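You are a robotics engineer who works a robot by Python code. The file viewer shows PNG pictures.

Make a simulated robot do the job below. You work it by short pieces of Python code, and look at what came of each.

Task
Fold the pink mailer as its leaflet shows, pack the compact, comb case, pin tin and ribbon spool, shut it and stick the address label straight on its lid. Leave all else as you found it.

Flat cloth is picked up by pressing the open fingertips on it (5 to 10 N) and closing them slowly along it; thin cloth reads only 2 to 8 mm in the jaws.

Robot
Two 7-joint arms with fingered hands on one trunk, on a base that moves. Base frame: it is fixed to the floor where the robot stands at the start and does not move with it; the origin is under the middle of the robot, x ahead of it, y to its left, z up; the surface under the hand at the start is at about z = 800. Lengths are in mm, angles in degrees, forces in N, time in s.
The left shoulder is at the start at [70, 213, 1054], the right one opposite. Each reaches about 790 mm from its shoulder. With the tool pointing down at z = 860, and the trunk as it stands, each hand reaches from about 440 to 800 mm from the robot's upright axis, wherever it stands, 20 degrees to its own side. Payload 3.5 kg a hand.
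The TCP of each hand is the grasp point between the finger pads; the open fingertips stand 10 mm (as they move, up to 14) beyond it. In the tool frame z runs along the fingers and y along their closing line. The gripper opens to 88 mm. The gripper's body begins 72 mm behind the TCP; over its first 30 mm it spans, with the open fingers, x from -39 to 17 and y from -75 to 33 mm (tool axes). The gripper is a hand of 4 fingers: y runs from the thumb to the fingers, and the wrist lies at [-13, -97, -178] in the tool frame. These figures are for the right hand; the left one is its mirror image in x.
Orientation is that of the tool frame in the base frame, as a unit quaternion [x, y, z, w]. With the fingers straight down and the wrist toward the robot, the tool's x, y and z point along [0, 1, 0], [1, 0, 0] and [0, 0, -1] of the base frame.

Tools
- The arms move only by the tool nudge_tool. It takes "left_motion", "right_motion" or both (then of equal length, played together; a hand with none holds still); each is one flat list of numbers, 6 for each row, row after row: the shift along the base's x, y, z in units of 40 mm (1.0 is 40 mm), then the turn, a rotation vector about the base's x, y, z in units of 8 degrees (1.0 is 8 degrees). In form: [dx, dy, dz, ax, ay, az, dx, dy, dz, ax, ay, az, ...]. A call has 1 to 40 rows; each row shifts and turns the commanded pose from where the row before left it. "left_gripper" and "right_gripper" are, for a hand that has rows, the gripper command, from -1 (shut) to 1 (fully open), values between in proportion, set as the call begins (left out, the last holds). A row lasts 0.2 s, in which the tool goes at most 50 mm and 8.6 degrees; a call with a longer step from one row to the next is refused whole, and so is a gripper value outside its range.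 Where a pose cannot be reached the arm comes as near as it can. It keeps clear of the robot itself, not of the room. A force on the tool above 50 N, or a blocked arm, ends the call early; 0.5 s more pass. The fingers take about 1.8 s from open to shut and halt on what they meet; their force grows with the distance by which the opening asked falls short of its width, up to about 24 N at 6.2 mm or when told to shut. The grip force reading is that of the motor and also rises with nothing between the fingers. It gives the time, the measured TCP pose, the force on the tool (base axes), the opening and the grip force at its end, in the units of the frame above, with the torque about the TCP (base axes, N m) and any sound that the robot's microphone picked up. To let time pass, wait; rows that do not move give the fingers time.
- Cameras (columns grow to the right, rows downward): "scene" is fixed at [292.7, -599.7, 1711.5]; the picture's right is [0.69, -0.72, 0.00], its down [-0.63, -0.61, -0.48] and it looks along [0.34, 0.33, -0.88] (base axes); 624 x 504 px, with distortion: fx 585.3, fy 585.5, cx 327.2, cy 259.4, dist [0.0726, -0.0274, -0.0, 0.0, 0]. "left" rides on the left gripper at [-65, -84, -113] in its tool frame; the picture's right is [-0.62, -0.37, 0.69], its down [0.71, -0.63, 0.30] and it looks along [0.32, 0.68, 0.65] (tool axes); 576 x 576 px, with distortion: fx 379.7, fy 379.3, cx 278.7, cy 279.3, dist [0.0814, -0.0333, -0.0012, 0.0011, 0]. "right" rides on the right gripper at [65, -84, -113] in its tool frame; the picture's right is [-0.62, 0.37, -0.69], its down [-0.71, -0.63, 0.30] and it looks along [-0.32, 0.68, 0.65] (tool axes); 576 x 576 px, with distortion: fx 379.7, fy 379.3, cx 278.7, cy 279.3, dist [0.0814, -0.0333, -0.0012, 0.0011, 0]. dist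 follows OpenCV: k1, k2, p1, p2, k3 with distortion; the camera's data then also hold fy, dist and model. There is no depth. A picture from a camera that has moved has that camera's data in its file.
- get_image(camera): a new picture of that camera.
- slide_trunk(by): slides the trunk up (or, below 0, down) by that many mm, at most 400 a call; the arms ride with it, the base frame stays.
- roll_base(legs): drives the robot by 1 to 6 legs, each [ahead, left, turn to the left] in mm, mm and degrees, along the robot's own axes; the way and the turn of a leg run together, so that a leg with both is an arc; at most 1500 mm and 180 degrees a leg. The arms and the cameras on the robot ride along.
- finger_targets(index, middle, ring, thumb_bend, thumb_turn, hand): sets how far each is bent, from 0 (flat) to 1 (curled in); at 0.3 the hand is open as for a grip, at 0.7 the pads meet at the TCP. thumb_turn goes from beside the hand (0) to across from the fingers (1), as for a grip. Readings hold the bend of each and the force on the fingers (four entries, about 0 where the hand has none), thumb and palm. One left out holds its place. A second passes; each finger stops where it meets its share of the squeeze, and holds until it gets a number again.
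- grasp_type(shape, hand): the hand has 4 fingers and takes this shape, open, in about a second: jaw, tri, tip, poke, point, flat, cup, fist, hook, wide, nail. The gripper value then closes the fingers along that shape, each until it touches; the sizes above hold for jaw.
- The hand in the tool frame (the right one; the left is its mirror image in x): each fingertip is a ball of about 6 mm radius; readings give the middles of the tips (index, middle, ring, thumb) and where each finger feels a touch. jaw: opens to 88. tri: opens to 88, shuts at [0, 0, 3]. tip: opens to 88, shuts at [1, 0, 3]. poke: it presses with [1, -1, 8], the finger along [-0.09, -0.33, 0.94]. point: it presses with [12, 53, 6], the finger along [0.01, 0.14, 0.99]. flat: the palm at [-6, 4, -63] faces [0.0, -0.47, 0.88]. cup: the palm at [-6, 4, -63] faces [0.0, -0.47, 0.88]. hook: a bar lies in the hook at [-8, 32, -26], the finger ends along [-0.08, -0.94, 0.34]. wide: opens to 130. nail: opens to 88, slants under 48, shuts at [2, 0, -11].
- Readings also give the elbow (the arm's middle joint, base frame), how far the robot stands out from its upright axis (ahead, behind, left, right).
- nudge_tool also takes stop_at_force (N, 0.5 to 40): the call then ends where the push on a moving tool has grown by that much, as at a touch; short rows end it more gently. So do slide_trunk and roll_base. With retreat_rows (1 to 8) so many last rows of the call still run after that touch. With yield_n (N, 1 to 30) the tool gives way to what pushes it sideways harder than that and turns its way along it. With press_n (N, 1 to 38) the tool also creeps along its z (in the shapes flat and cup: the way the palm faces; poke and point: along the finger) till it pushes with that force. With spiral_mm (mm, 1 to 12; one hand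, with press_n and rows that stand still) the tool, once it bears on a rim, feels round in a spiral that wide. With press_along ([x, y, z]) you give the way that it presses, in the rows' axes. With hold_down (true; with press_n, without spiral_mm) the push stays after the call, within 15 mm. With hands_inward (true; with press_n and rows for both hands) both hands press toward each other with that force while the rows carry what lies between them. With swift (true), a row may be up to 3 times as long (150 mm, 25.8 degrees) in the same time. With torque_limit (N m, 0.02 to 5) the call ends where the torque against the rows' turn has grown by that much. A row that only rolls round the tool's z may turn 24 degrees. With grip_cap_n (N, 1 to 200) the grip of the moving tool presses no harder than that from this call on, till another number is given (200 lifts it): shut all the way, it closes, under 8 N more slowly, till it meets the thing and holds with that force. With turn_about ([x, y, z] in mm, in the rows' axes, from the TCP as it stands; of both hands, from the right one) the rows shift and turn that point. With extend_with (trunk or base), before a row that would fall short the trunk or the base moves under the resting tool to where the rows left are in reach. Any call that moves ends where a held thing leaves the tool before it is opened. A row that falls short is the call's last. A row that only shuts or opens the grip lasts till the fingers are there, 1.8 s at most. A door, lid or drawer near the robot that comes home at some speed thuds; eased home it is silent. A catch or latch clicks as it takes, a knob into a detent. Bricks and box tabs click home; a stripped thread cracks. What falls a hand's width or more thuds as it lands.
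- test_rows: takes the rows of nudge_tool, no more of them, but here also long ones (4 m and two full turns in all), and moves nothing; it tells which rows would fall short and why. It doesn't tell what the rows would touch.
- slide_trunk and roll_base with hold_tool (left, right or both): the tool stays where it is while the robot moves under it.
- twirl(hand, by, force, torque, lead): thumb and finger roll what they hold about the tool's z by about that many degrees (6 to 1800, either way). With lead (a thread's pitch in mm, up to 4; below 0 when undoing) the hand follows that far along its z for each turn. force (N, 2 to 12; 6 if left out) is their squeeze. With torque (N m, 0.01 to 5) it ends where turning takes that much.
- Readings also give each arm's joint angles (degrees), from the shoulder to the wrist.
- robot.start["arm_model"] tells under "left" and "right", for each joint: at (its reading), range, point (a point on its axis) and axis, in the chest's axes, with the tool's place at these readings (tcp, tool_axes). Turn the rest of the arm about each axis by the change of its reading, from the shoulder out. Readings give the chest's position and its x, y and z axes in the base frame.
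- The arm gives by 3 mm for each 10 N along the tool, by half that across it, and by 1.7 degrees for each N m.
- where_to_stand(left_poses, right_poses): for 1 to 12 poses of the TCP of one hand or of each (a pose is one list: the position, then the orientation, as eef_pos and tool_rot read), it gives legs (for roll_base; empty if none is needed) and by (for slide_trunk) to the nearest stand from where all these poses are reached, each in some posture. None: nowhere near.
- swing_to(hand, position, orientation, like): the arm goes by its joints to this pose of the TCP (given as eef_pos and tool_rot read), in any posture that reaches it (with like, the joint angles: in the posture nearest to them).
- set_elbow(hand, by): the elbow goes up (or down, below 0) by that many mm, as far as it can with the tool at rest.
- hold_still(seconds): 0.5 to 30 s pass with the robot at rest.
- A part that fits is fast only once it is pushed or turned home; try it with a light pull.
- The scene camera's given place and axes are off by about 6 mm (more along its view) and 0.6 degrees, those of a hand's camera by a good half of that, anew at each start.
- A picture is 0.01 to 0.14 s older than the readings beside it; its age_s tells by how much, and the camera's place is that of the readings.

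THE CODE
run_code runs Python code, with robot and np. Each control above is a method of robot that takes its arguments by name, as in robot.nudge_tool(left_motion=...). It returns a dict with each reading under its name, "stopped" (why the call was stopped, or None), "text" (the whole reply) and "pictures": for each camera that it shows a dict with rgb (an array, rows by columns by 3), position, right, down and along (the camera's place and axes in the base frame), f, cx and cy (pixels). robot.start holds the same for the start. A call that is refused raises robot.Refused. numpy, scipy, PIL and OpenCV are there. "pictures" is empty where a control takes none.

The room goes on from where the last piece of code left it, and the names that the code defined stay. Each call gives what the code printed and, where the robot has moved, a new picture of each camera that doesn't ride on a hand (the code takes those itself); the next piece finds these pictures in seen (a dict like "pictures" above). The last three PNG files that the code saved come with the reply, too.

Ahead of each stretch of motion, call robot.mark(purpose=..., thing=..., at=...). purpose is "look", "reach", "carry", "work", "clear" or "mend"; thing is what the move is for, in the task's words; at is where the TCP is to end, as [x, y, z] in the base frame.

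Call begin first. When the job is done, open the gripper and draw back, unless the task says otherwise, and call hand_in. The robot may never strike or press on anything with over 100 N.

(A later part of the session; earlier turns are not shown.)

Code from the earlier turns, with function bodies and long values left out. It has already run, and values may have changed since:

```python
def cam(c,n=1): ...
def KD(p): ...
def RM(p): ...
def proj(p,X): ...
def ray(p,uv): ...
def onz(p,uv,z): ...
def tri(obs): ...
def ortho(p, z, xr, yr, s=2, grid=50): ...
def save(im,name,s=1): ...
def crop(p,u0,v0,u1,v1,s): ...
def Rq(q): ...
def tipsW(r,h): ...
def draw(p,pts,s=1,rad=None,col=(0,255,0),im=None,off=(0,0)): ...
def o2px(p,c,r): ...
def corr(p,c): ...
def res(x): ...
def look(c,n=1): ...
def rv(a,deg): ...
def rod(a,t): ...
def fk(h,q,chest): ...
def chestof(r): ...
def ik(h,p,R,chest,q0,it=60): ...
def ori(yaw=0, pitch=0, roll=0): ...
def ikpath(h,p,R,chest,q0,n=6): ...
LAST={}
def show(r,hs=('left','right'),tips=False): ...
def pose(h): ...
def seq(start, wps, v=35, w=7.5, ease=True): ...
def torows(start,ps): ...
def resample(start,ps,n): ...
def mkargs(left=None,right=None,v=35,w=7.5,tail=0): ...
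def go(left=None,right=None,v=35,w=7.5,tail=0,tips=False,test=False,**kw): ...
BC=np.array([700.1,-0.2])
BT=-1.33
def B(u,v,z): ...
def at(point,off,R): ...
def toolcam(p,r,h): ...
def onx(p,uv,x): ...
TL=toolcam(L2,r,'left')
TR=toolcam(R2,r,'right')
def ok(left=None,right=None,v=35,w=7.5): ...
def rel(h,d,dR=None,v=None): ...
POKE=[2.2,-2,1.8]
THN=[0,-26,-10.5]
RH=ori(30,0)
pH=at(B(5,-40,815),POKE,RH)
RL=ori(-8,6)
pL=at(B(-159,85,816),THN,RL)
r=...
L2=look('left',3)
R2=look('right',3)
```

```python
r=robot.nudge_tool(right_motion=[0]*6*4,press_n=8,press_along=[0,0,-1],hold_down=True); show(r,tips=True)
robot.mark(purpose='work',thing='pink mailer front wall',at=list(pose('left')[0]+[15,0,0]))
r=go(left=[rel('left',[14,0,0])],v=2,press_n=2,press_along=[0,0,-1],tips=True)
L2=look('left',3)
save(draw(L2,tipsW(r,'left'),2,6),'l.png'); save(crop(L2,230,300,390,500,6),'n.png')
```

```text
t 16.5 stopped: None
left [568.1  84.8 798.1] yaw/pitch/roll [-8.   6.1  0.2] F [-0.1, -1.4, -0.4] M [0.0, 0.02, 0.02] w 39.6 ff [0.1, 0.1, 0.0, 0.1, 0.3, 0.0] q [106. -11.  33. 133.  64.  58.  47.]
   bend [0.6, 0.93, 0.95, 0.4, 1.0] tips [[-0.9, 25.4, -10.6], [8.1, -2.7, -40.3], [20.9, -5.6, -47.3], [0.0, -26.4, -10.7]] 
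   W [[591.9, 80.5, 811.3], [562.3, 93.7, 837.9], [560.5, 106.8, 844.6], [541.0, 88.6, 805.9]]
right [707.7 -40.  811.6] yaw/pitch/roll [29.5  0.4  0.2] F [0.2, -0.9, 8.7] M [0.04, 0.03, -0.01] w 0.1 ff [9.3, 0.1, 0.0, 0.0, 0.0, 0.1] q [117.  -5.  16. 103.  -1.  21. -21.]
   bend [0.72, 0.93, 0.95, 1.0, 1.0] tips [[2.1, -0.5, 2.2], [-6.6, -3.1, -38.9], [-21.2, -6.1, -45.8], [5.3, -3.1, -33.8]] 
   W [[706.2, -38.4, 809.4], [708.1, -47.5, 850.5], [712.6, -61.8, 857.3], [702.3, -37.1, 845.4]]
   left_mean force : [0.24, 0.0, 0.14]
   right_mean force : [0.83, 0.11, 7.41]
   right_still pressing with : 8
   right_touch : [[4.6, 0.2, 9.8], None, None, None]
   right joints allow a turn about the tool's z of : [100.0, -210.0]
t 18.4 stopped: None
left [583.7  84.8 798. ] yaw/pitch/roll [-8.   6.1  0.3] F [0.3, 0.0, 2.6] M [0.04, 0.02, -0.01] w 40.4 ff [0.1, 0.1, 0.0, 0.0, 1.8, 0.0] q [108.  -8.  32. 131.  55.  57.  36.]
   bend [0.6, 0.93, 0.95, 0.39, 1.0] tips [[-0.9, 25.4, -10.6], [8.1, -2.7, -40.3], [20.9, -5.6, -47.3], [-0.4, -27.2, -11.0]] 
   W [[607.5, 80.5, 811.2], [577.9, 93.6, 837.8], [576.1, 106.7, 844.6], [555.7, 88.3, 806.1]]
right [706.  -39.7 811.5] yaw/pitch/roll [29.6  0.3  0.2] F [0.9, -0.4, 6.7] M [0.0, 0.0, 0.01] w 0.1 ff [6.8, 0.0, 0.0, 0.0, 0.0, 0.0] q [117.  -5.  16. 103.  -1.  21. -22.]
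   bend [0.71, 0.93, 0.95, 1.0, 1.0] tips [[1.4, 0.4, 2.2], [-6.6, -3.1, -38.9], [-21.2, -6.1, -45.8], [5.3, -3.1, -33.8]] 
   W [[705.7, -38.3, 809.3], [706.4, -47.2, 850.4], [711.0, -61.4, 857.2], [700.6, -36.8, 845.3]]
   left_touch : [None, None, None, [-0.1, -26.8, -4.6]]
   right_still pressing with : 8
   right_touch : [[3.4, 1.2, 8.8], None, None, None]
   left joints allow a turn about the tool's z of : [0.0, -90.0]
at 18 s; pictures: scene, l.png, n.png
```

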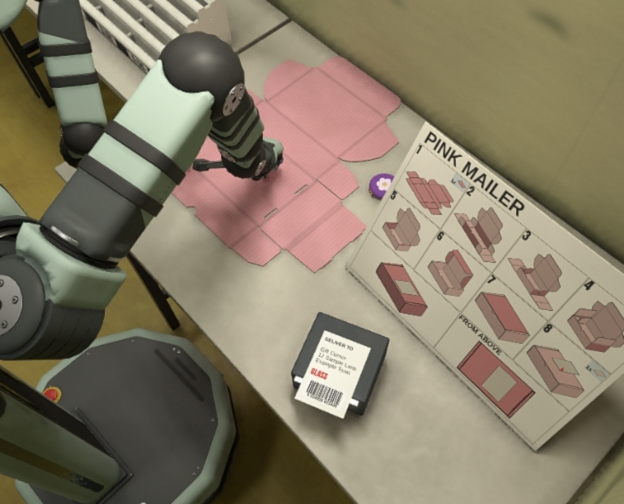

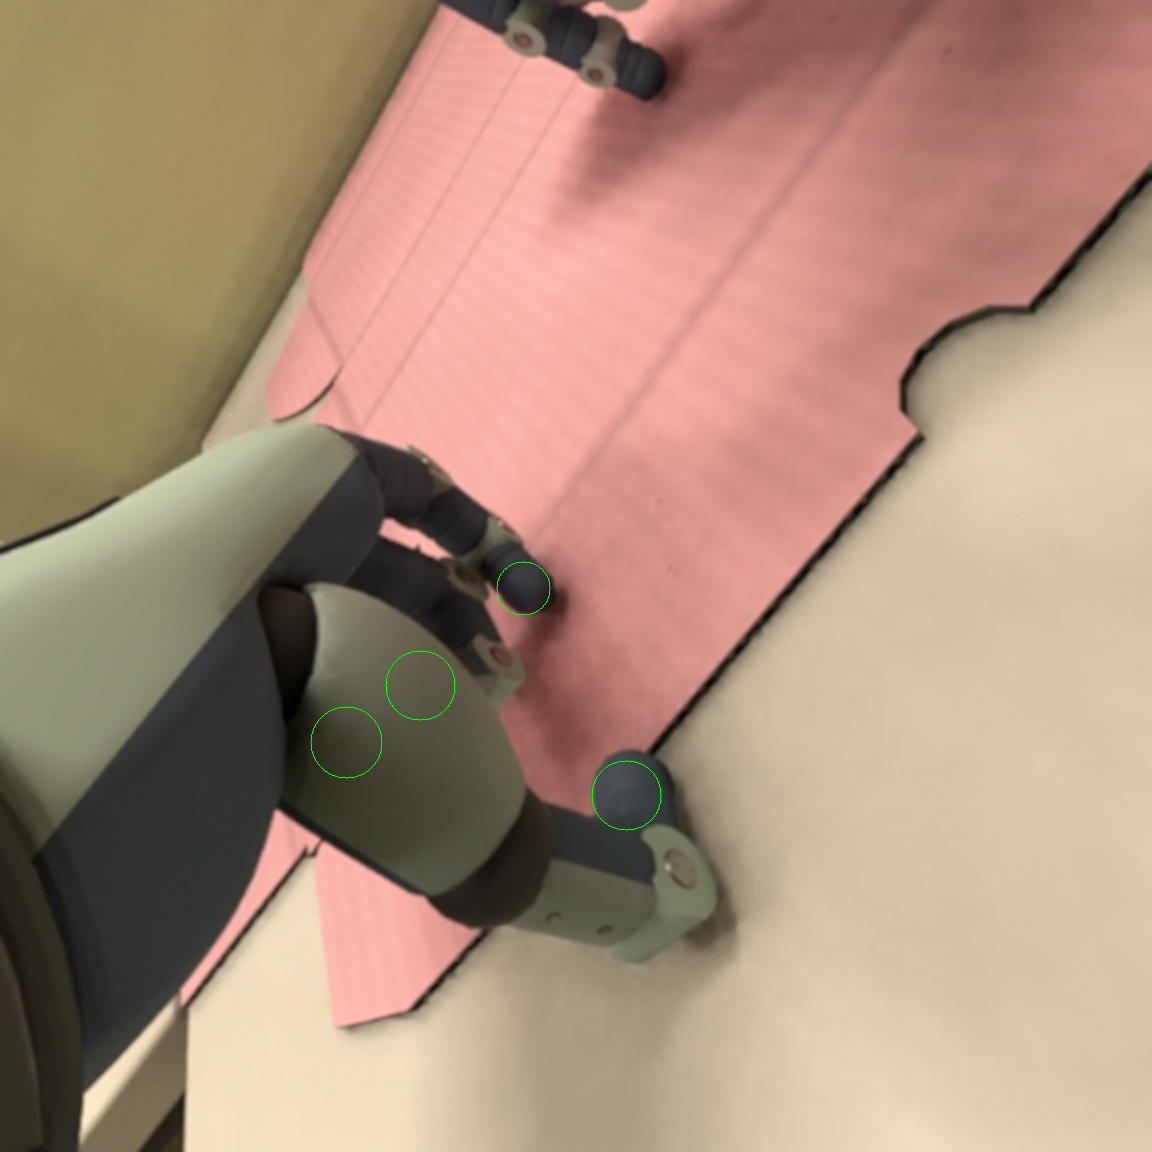

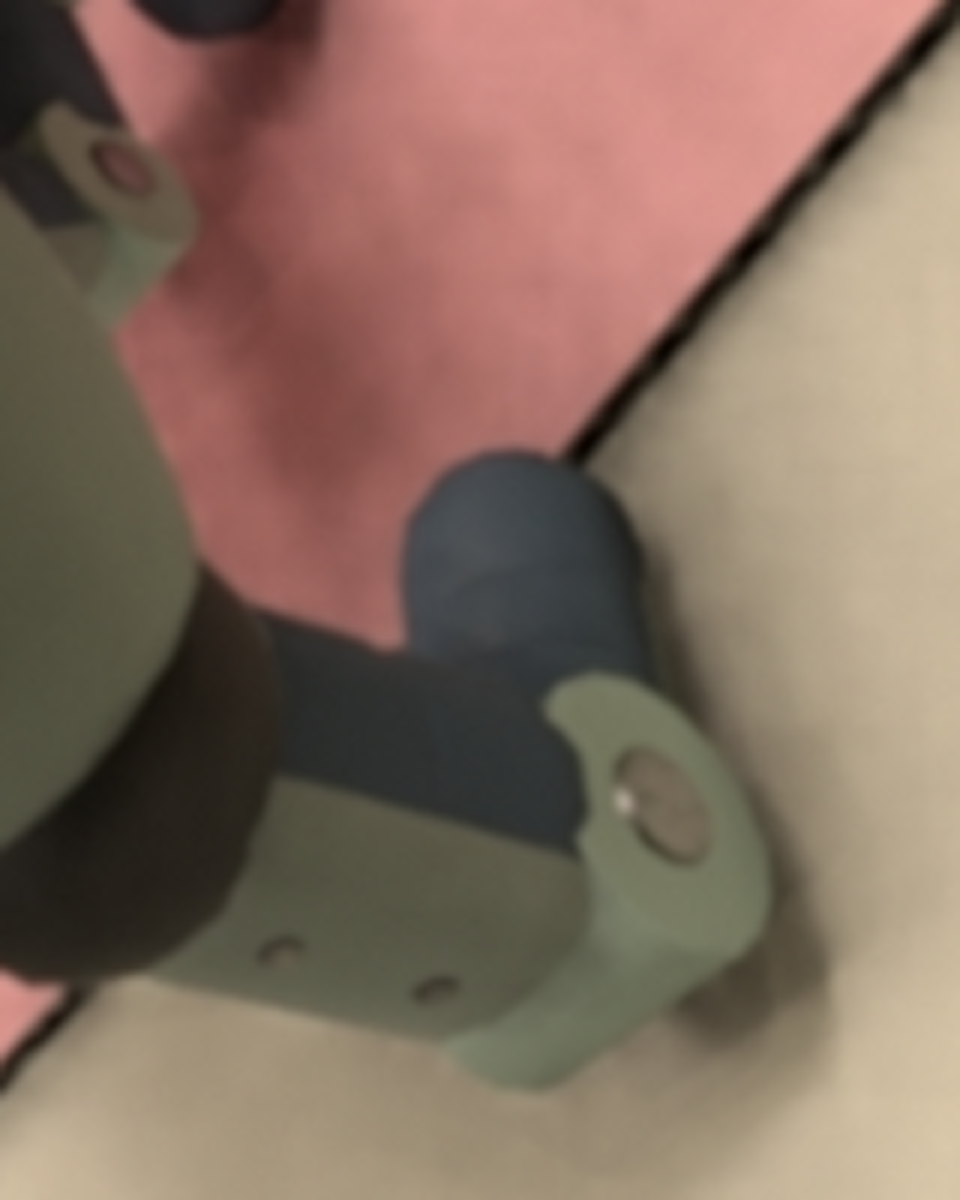

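```python
r=go(left=[rel('left',[5,0,0])],v=1.3,tail=3,press_n=2,press_along=[0,0,-1],tips=True)
L2=look('left',3)
save(draw(L2,tipsW(r,'left'),2,6),'l.png'); save(crop(L2,230,300,390,500,6),'n.png')
```

```text
t 20.3 stopped: None
left [586.5  86.  797.6] yaw/pitch/roll [-8.1  6.1  0.3] F [-1.8, 1.1, 1.7] M [-0.01, 0.0, -0.04] w 40.4 ff [0.1, 0.0, 0.0, 0.1, 3.0, 0.0] q [108.  -7.  32. 130.  53.  57.  33.]
   bend [0.6, 0.93, 0.95, 0.4, 1.0] tips [[-0.9, 25.4, -10.6], [8.1, -2.7, -40.3], [20.9, -5.6, -47.3], [-0.5, -25.9, -11.7]] 
   W [[610.3, 81.6, 810.8], [580.7, 94.8, 837.4], [578.9, 107.9, 844.2], [559.7, 89.3, 806.5]]
right [708.3 -39.5 807.3] yaw/pitch/roll [29.5  0.2  0.1] F [2.8, 0.3, 5.9] M [-0.01, 0.02, 0.0] w 0.1 ff [5.8, 0.0, 0.0, 0.0, 0.0, 0.1] q [116.  -5.  16. 103.  -1.  21. -22.]
   bend [0.75, 0.93, 0.95, 1.0, 1.0] tips [[4.1, -8.0, -0.9], [-6.6, -3.1, -38.9], [-21.2, -6.1, -45.8], [5.3, -3.1, -33.8]] 
   W [[699.3, -39.9, 808.2], [708.8, -46.9, 846.2], [713.3, -61.1, 853.0], [702.9, -36.5, 841.1]]
   left_mean force : [-2.93, 0.4, 1.1]
   left_touch : [None, None, None, [1.2, -23.5, -6.0]]
   right_mean force : [1.8, 0.35, 5.41]
   right_still pressing with : 8
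   right_touch : [[5.9, -7.1, 5.2], None, None, None]
   left joints allow a turn about the tool's z of : [0.0, -90.0]
at 20 s; pictures: scene, l.png, n.png
```

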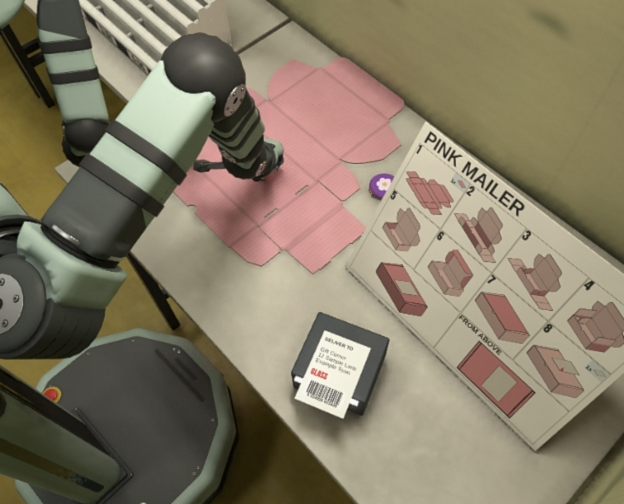

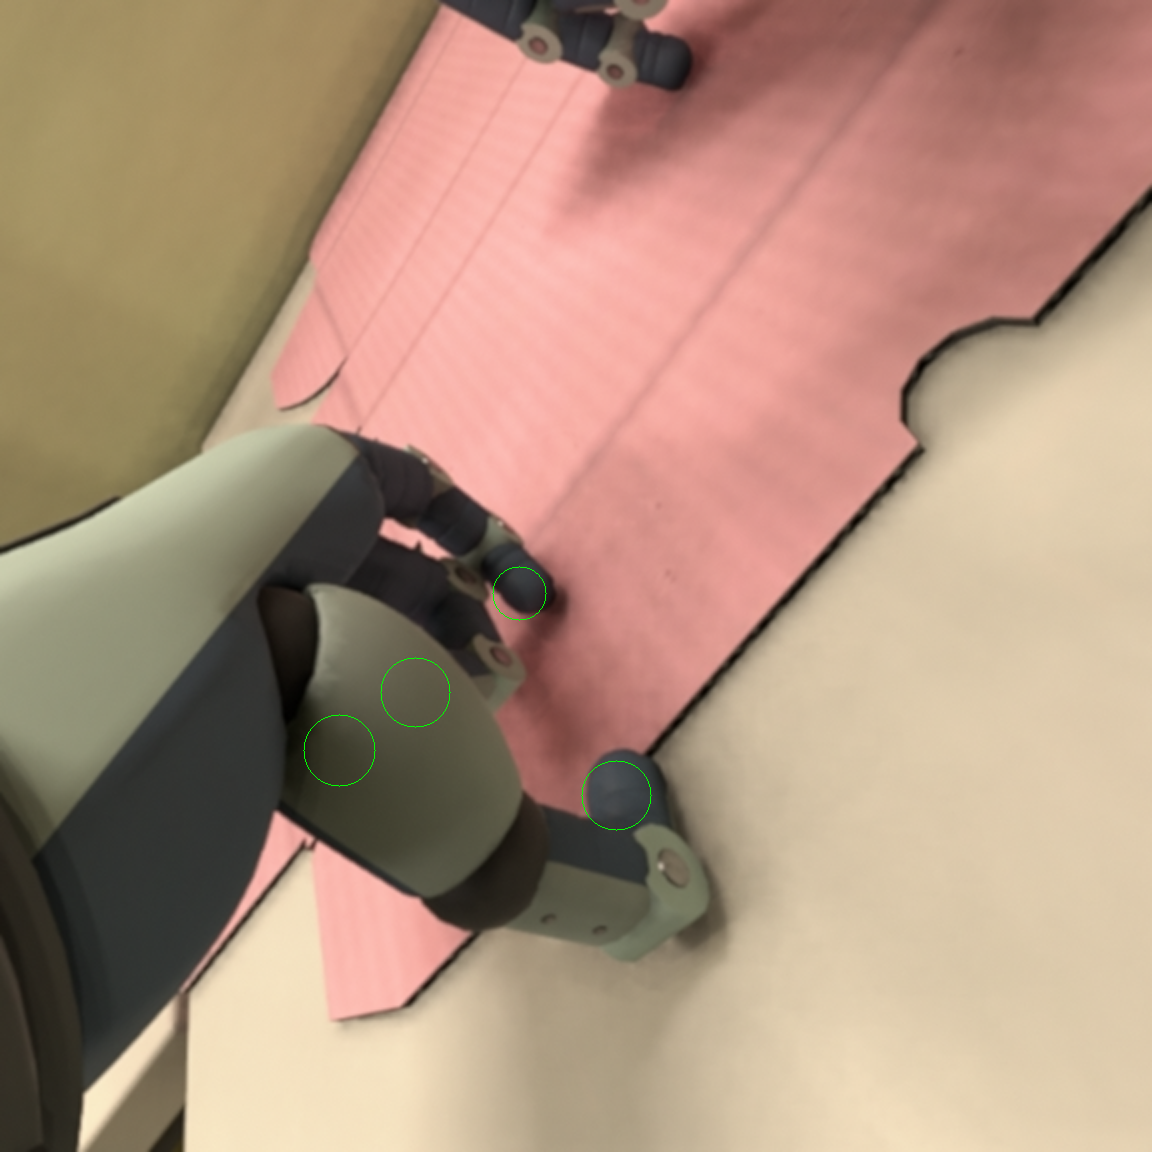

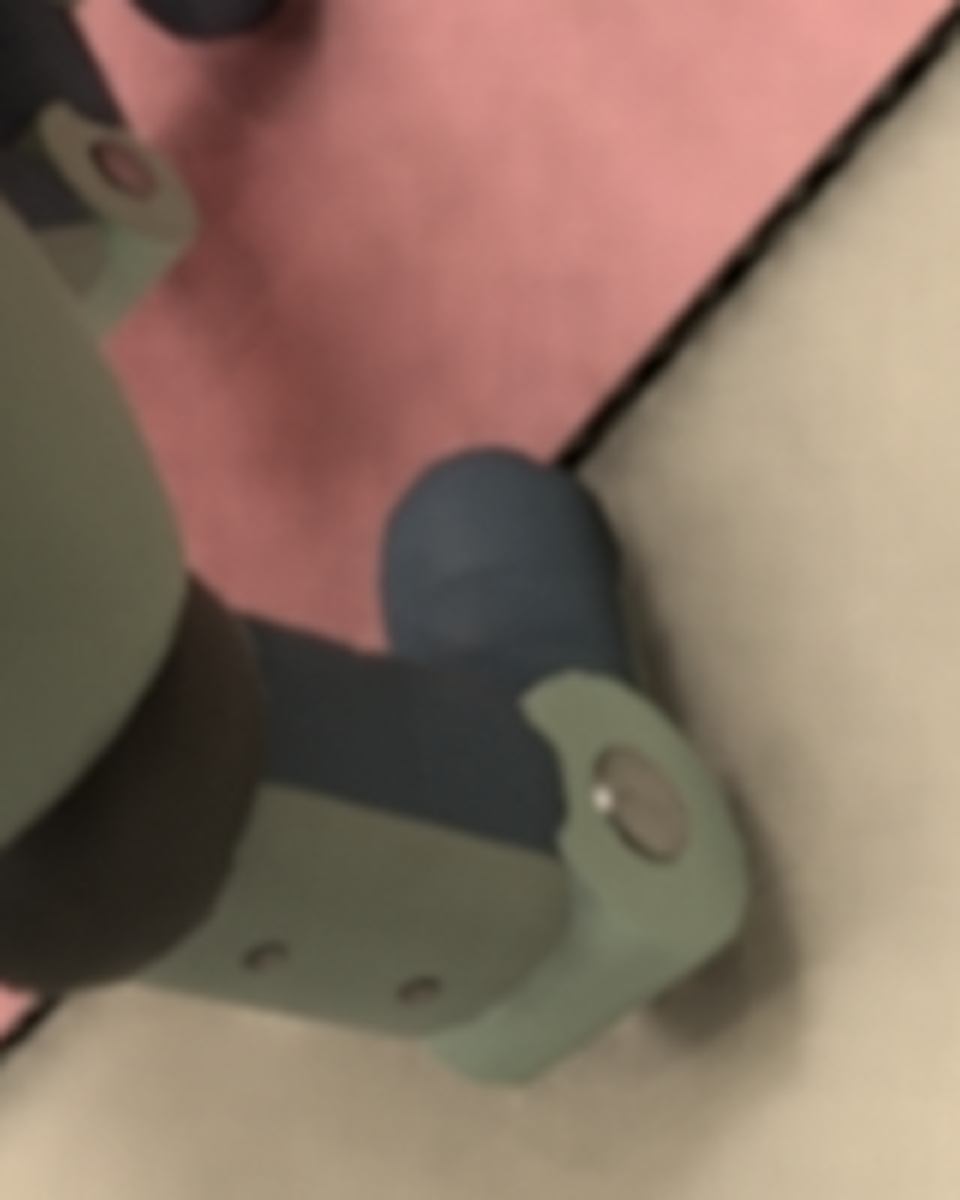

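```python
r=go(left=[rel('left',[0.6,0,4]),rel('left',[2.0,0,10])],v=2,tail=3,tips=True)
L2=look('left',3)
save(draw(L2,tipsW(r,'left'),2,6),'l.png'); save(crop(L2,230,300,390,500,6),'n.png')
```

```text
t 22.6 stopped: None
left [589.8  85.4 807.2] yaw/pitch/roll [-8.1  6.1  0.2] F [0.1, -0.5, -0.3] M [-0.01, 0.02, 0.02] w 40.7 ff [0.0, 0.0, 0.0, 0.1, 0.0, 0.0] q [110.  -6.  33. 131.  52.  56.  32.]
   bend [0.6, 0.93, 0.95, 0.39, 1.0] tips [[-0.9, 25.4, -10.6], [8.1, -2.7, -40.3], [20.9, -5.6, -47.3], [-0.6, -26.1, -12.0]] 
   W [[613.6, 81.1, 820.4], [584.0, 94.3, 847.0], [582.3, 107.4, 853.7], [562.8, 88.6, 816.4]]
right [707.3 -40.3 809.9] yaw/pitch/roll [29.6  0.1  0.2] F [-0.5, 0.2, 8.1] M [0.01, 0.1, -0.01] w 0.1 ff [8.4, 0.0, 0.0, 0.0, 0.0, 0.0] q [116.  -5.  16. 103.  -1.  21. -22.]
   bend [0.75, 0.93, 0.95, 1.0, 1.0] tips [[3.1, -8.0, -1.4], [-6.6, -3.1, -38.9], [-21.2, -6.1, -45.8], [5.3, -3.1, -33.8]] 
   W [[698.8, -41.6, 811.3], [707.9, -47.7, 848.8], [712.4, -62.0, 855.6], [702.0, -37.4, 843.7]]
   left_mean force : [-0.07, -0.29, 0.0]
   right_mean force : [-0.48, -0.64, 9.46]
   right_still pressing with : 8
   right_touch : [[6.1, -7.1, 5.7], None, None, None]
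   left joints allow a turn about the tool's z of : [0.0, -100.0]
at 23 s; pictures: scene, l.png, n.png
```

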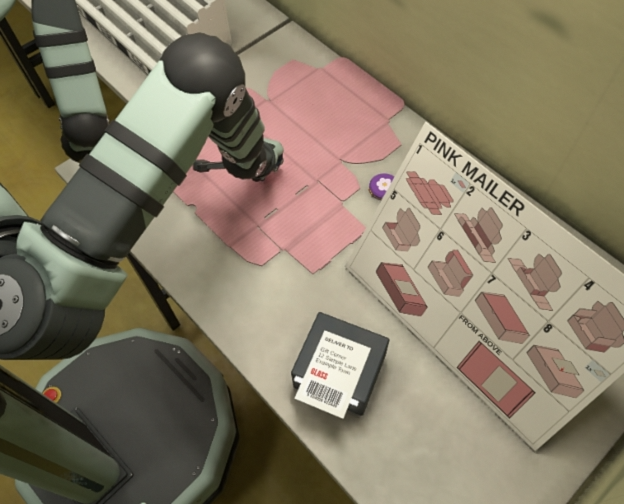

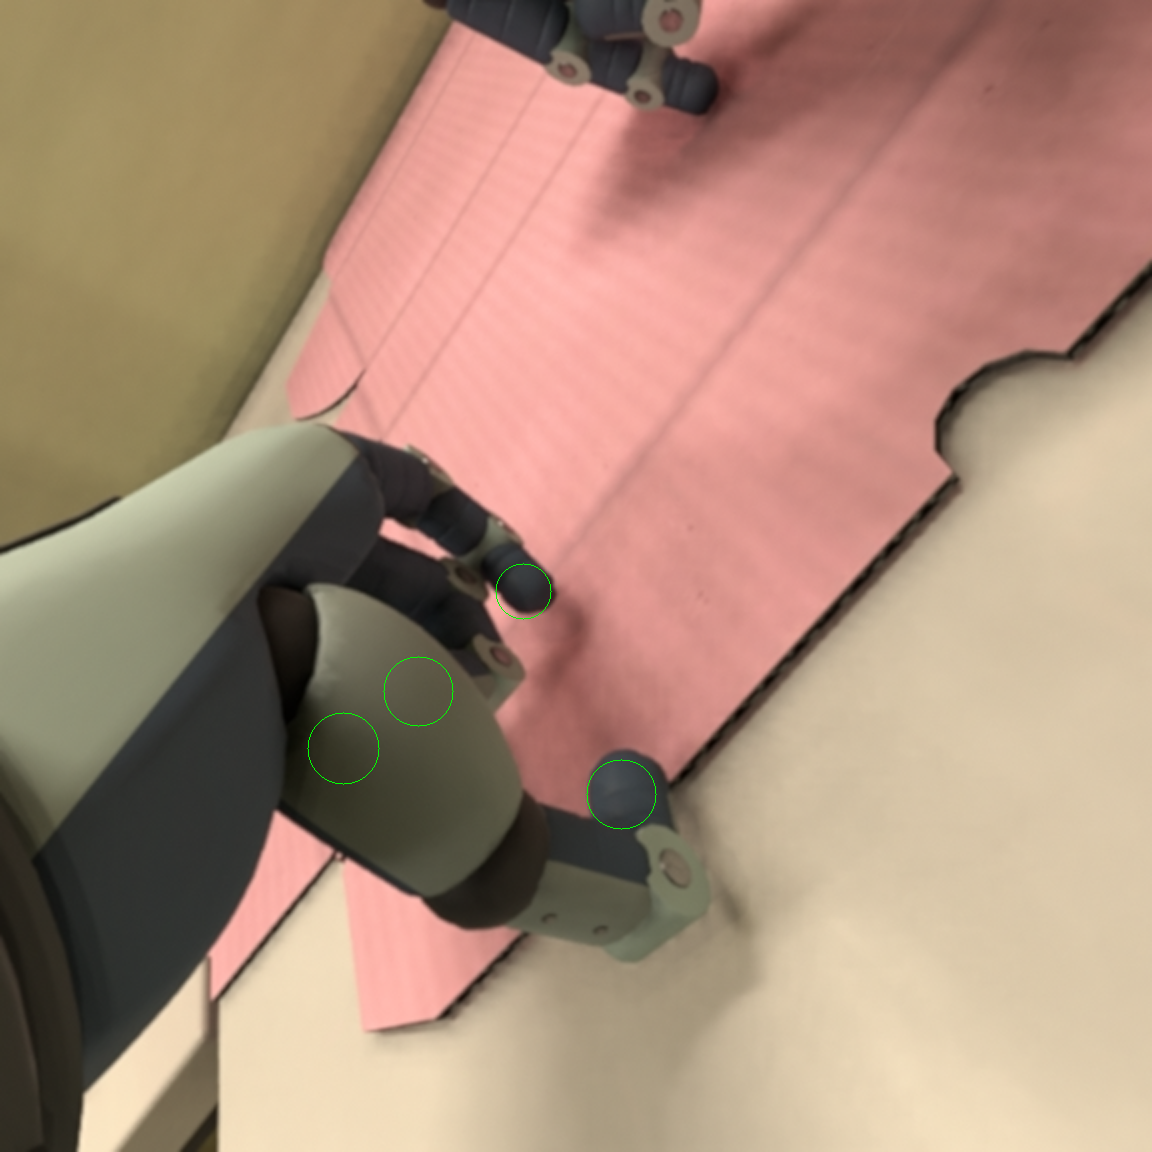

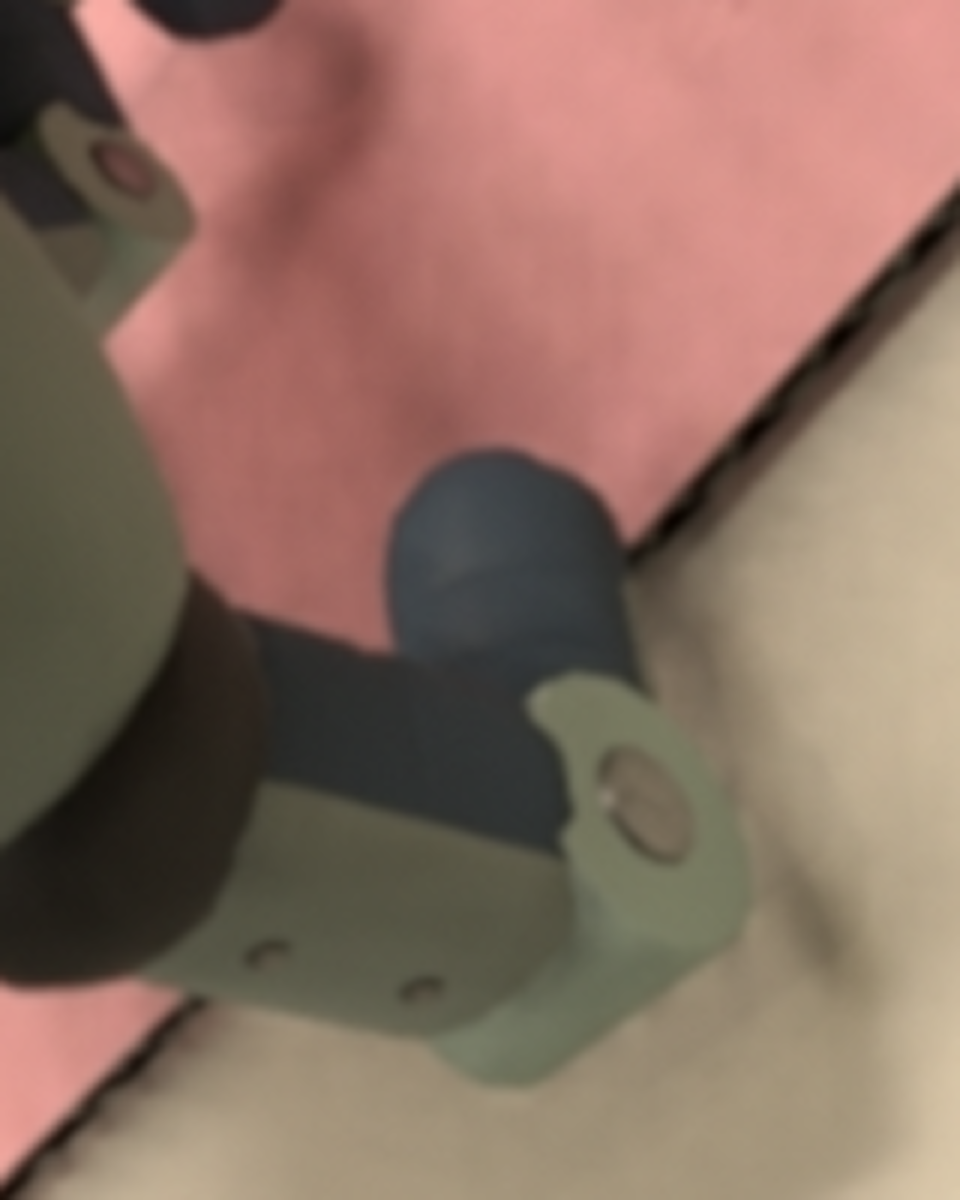

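```python
L3=look('left',6); S3=look('scene',6)
print(L3['position'])
save(np.hstack([ortho(L3,802,(530,680),(-40,200),4,10)]),'o.png')
save(ortho(S3,802,(500,1080),(-330,300),2),'o2.png')
# previous picture, read by eye: notch corners, crease
print(onz(L3,[[957/2,480/2],[1072/2,352/2],[365/2,1030/2],[438/2,1017/2],[560/2,567/2],[990/2,15/2]],802))
```

```text
[485.87  36.24 911.37]
[[562.55  17.41 802.  ]
 [562.07  -5.46 802.  ]
 [589.57 184.15 802.  ]
 [575.58 160.13 802.  ]
 [632.24  77.97 802.  ]
 [624.25 -60.13 802.  ]]
at 23 s; pictures: o.png, o2.png
```

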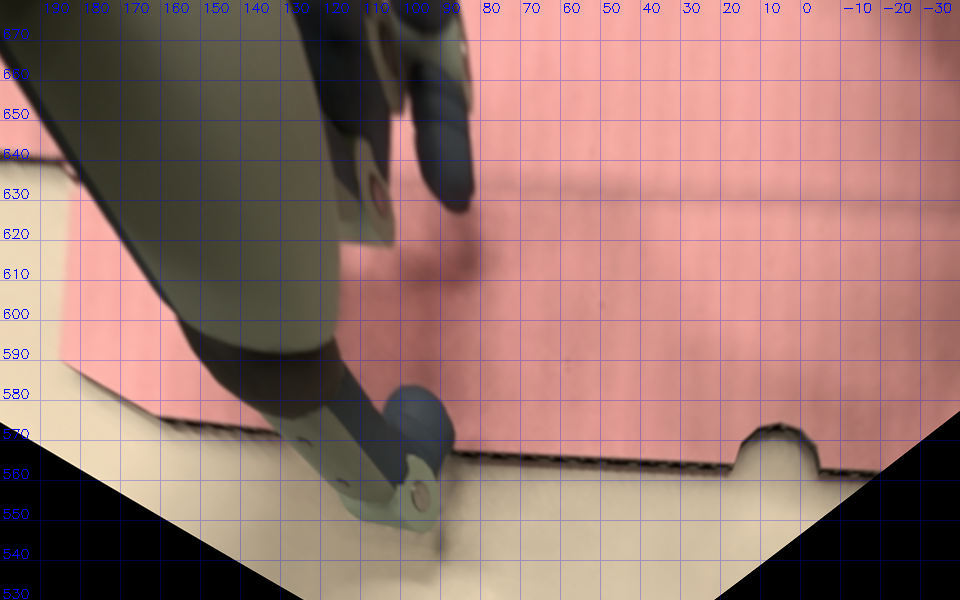

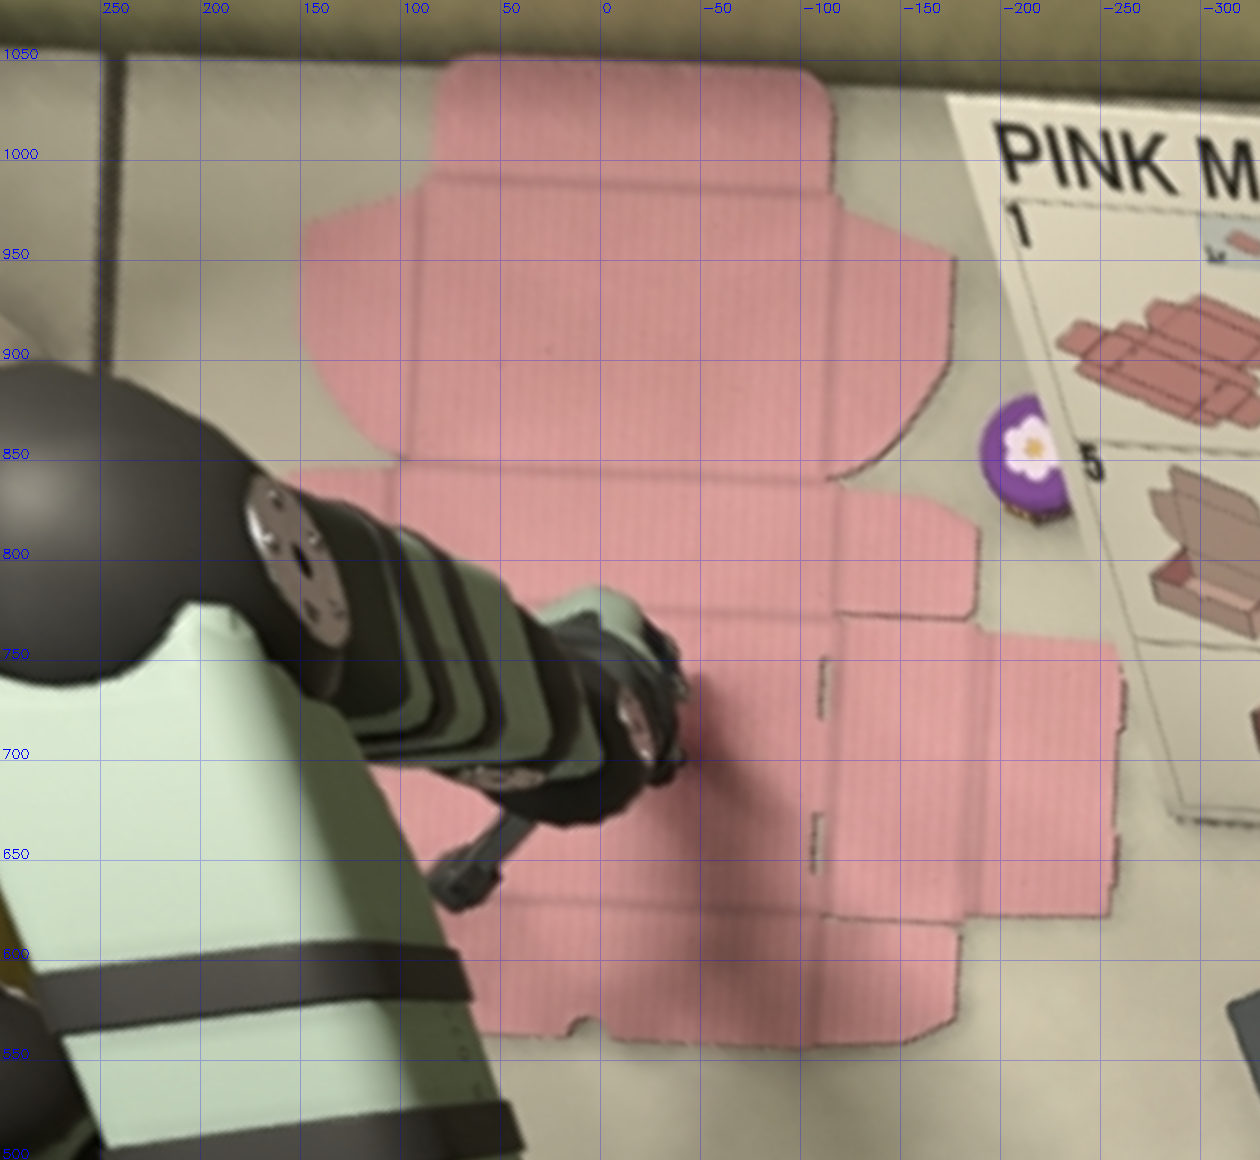

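```python
robot.mark(purpose='mend',thing='pink mailer front wall',at=[588,68,798])
R=pose('left')[1]
wp=[([581,76,805],R,6),([581,68,797.8],R,4),([587,68,797.8],R,2)]
if ok(wp):
    r=go(left=wp,tips=True)
    r=robot.nudge_tool(left_motion=[0]*6*3,press_n=2.5,press_along=[1,0,0]); show(r,tips=True)
L2=look('left',3)
save(draw(L2,tipsW(r,'left'),2,6),'l.png'); save(crop(L2,230,300,390,500,6),'n.png')
```

```text
t 24.7 stopped: None
left [586.4  65.8 797.4] yaw/pitch/roll [-8.1  6.1  0.3] F [-1.2, 0.3, -0.7] M [-0.02, 0.01, 0.01] w 40.7 ff [0.1, 0.0, 0.0, 0.1, 0.9, 0.0] q [108. -10.  34. 128.  57.  54.  38.]
   bend [0.6, 0.93, 0.95, 0.39, 1.0] tips [[-0.9, 25.4, -10.6], [8.1, -2.7, -40.3], [20.9, -5.6, -47.3], [-1.5, -27.5, -12.2]] 
   W [[610.2, 61.4, 810.6], [580.6, 74.6, 837.2], [578.8, 87.7, 844.0], [557.8, 68.3, 806.6]]
right [706.9 -40.5 810. ] yaw/pitch/roll [29.7  0.1  0.2] F [-0.5, -2.0, 8.7] M [0.02, 0.04, 0.03] w 0.1 ff [7.9, 0.0, 0.0, 0.0, 0.0, 0.0] q [116.  -5.  16. 103.  -1.  21. -22.]
   bend [0.75, 0.93, 0.95, 1.0, 1.0] tips [[2.3, -6.8, 0.0], [-6.6, -3.1, -38.9], [-21.2, -6.1, -45.8], [5.3, -3.1, -33.8]] 
   W [[699.9, -41.9, 810.0], [707.5, -47.9, 848.9], [712.1, -62.1, 855.7], [701.6, -37.6, 843.8]]
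   left_touch : [None, None, None, [-0.2, -21.5, -8.7]]
   right_still pressing with : 8
   right_touch : [[5.9, -6.2, 6.5], None, None, None]
   left joints allow a turn about the tool's z of : [0.0, -80.0]
t 25.8 stopped: None
left [587.8  67.6 798.8] yaw/pitch/roll [-8.1  6.1  0.2] F [-2.8, 0.4, 0.9] M [-0.02, -0.04, -0.01] w 40.3 ff [0.1, 0.1, 0.0, 0.0, 3.3, 0.0] q [108. -10.  34. 128.  56.  54.  37.]
   bend [0.6, 0.93, 0.95, 0.39, 1.0] tips [[-0.9, 25.4, -10.6], [8.1, -2.7, -40.3], [20.9, -5.6, -47.3], [-1.0, -26.9, -10.9]] 
   W [[611.6, 63.3, 812.0], [582.0, 76.5, 838.6], [580.3, 89.6, 845.3], [560.0, 70.5, 806.8]]
right [706.9 -40.4 810.2] yaw/pitch/roll [29.7  0.1  0.2] F [-0.5, -2.3, 8.0] M [0.01, 0.05, 0.02] w 0.1 ff [8.0, 0.0, 0.1, 0.0, 0.0, 0.1] q [116.  -5.  16. 103.  -1.  21. -22.]
   bend [0.74, 0.93, 0.95, 1.0, 1.0] tips [[2.3, -6.8, 0.0], [-6.6, -3.1, -38.9], [-21.2, -6.1, -45.8], [5.3, -3.1, -33.8]] 
   W [[699.9, -41.8, 810.2], [707.5, -47.8, 849.1], [712.1, -62.0, 855.9], [701.6, -37.5, 844.0]]
   left_mean force : [-1.38, 0.46, -0.05]
   left_touch : [None, None, None, [-0.2, -22.6, -6.7]]
   right_mean force : [-0.78, -0.81, 7.95]
   right_still pressing with : 8
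   right_touch : [[6.1, -5.9, 6.3], None, None, None]
   left joints allow a turn about the tool's z of : [0.0, -80.0]
at 26 s; pictures: scene, l.png, n.png
```

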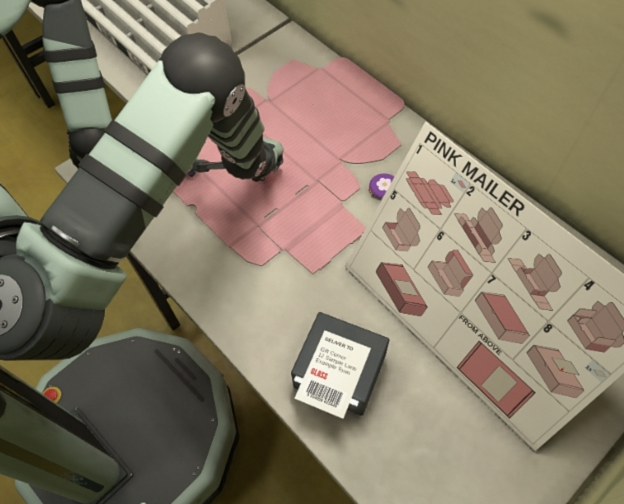

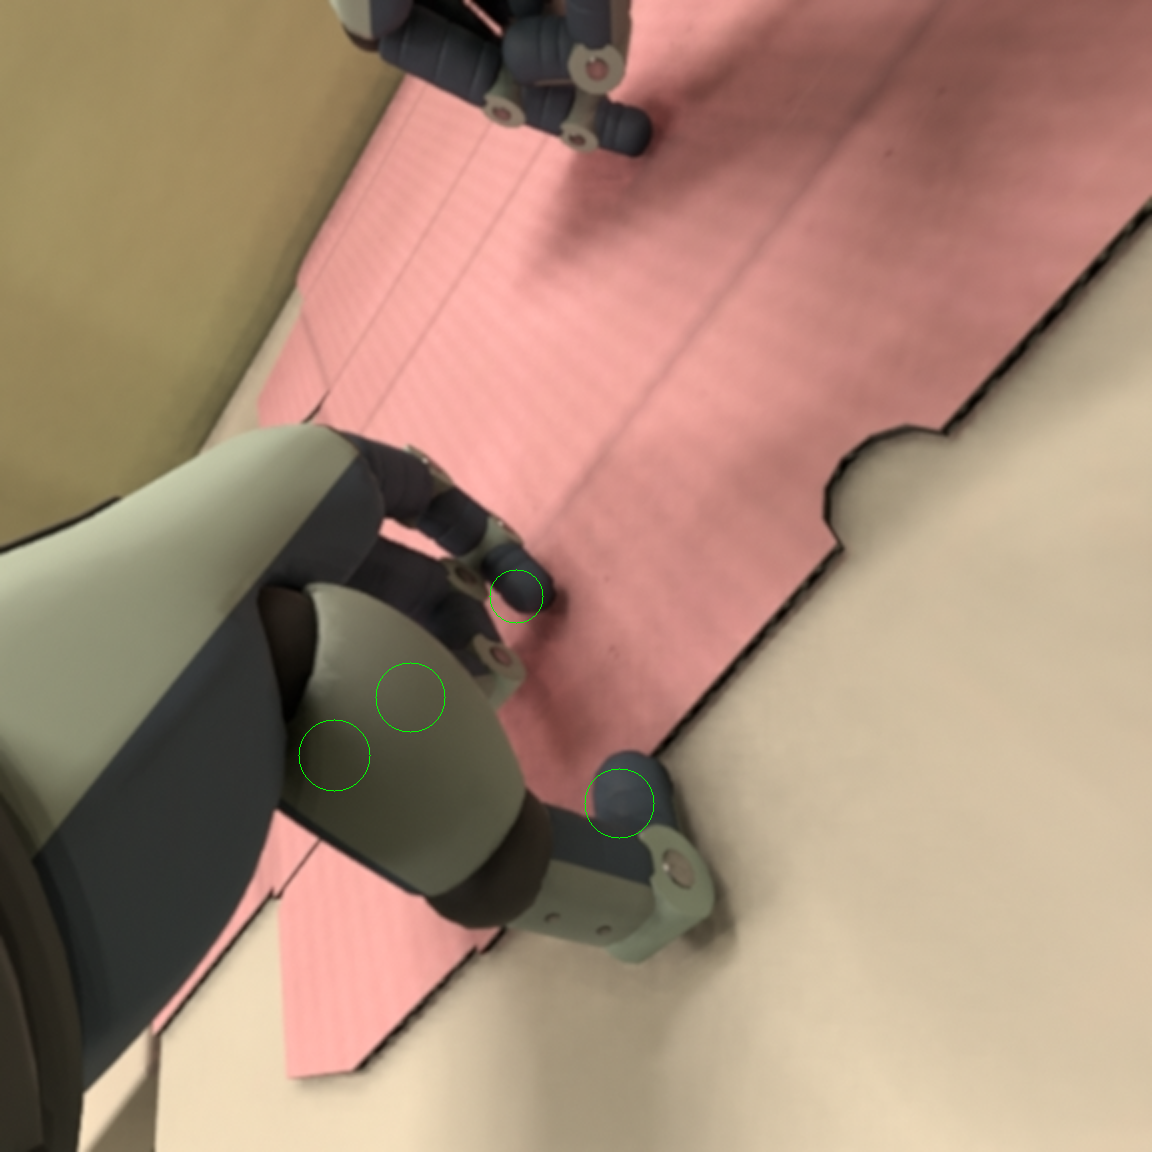

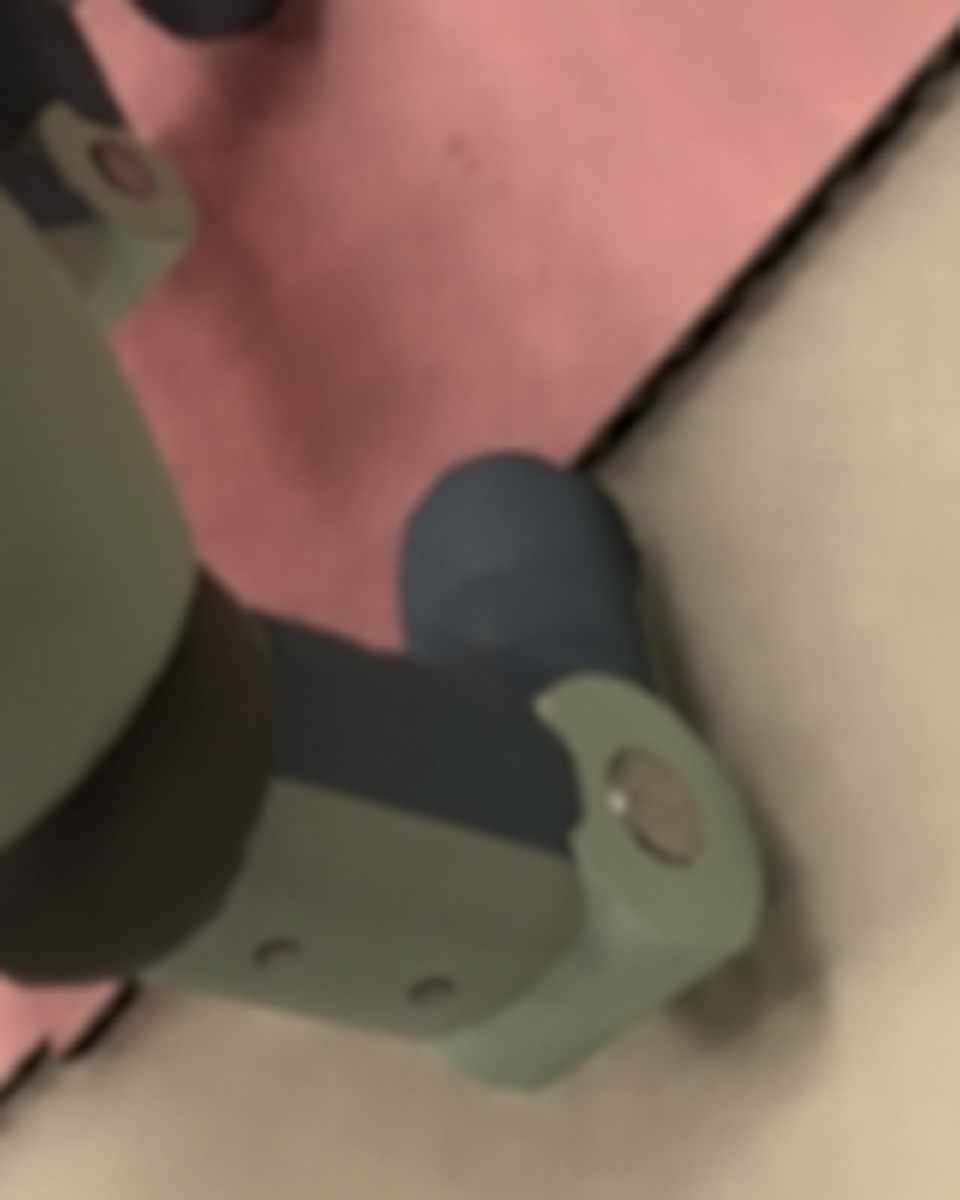

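```python
robot.mark(purpose='work',thing='pink mailer front wall',at=[590,68,811])
r=go(left=[rel('left',[0.4,0,6]),rel('left',[1.4,0,12])],v=1.5,tail=2,press_n=3,press_along=[1,0,0],tips=True)
L2=look('left',3)
save(draw(L2,tipsW(r,'left'),2,6),'l.png'); save(crop(L2,230,300,390,500,6),'n.png')
```

```text
t 28.8 stopped: None
left [595.3  66.6 809.8] yaw/pitch/roll [-8.   6.2  0.3] F [0.2, -0.8, 1.0] M [0.0, 0.0, 0.02] w 40.2 ff [0.0, 0.1, 0.0, 0.1, 0.0, 0.1] q [111.  -8.  35. 129.  54.  52.  34.]
   bend [0.6, 0.93, 0.95, 0.39, 1.0] tips [[-0.9, 25.4, -10.6], [8.1, -2.7, -40.3], [20.9, -5.6, -47.3], [-1.0, -25.3, -11.8]] 
   W [[619.0, 62.3, 823.1], [589.5, 75.4, 849.6], [587.7, 88.6, 856.3], [569.0, 69.3, 818.8]]
right [706.1 -41.3 810.7] yaw/pitch/roll [29.7  0.1  0.3] F [-2.7, -0.9, 8.6] M [0.02, 0.02, 0.01] w 0.1 ff [8.8, 0.0, 0.1, 0.0, 0.1, 0.1] q [117.  -5.  16. 103.  -1.  21. -22.]
   bend [0.71, 0.93, 0.95, 1.0, 1.0] tips [[2.4, -2.2, 1.5], [-6.6, -3.1, -38.9], [-21.2, -6.1, -45.8], [5.3, -3.1, -33.8]] 
   W [[703.0, -40.3, 809.2], [706.7, -48.8, 849.6], [711.4, -63.0, 856.4], [700.8, -38.4, 844.5]]
   left_mean force : [0.05, 0.01, 0.13]
   right_mean force : [-3.27, -1.28, 8.05]
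   right_still pressing with : 8
   right_touch : [[4.1, 0.9, 8.3], None, None, None]
   left joints allow a turn about the tool's z of : [0.0, -80.0]
at 29 s; pictures: scene, l.png, n.png
```

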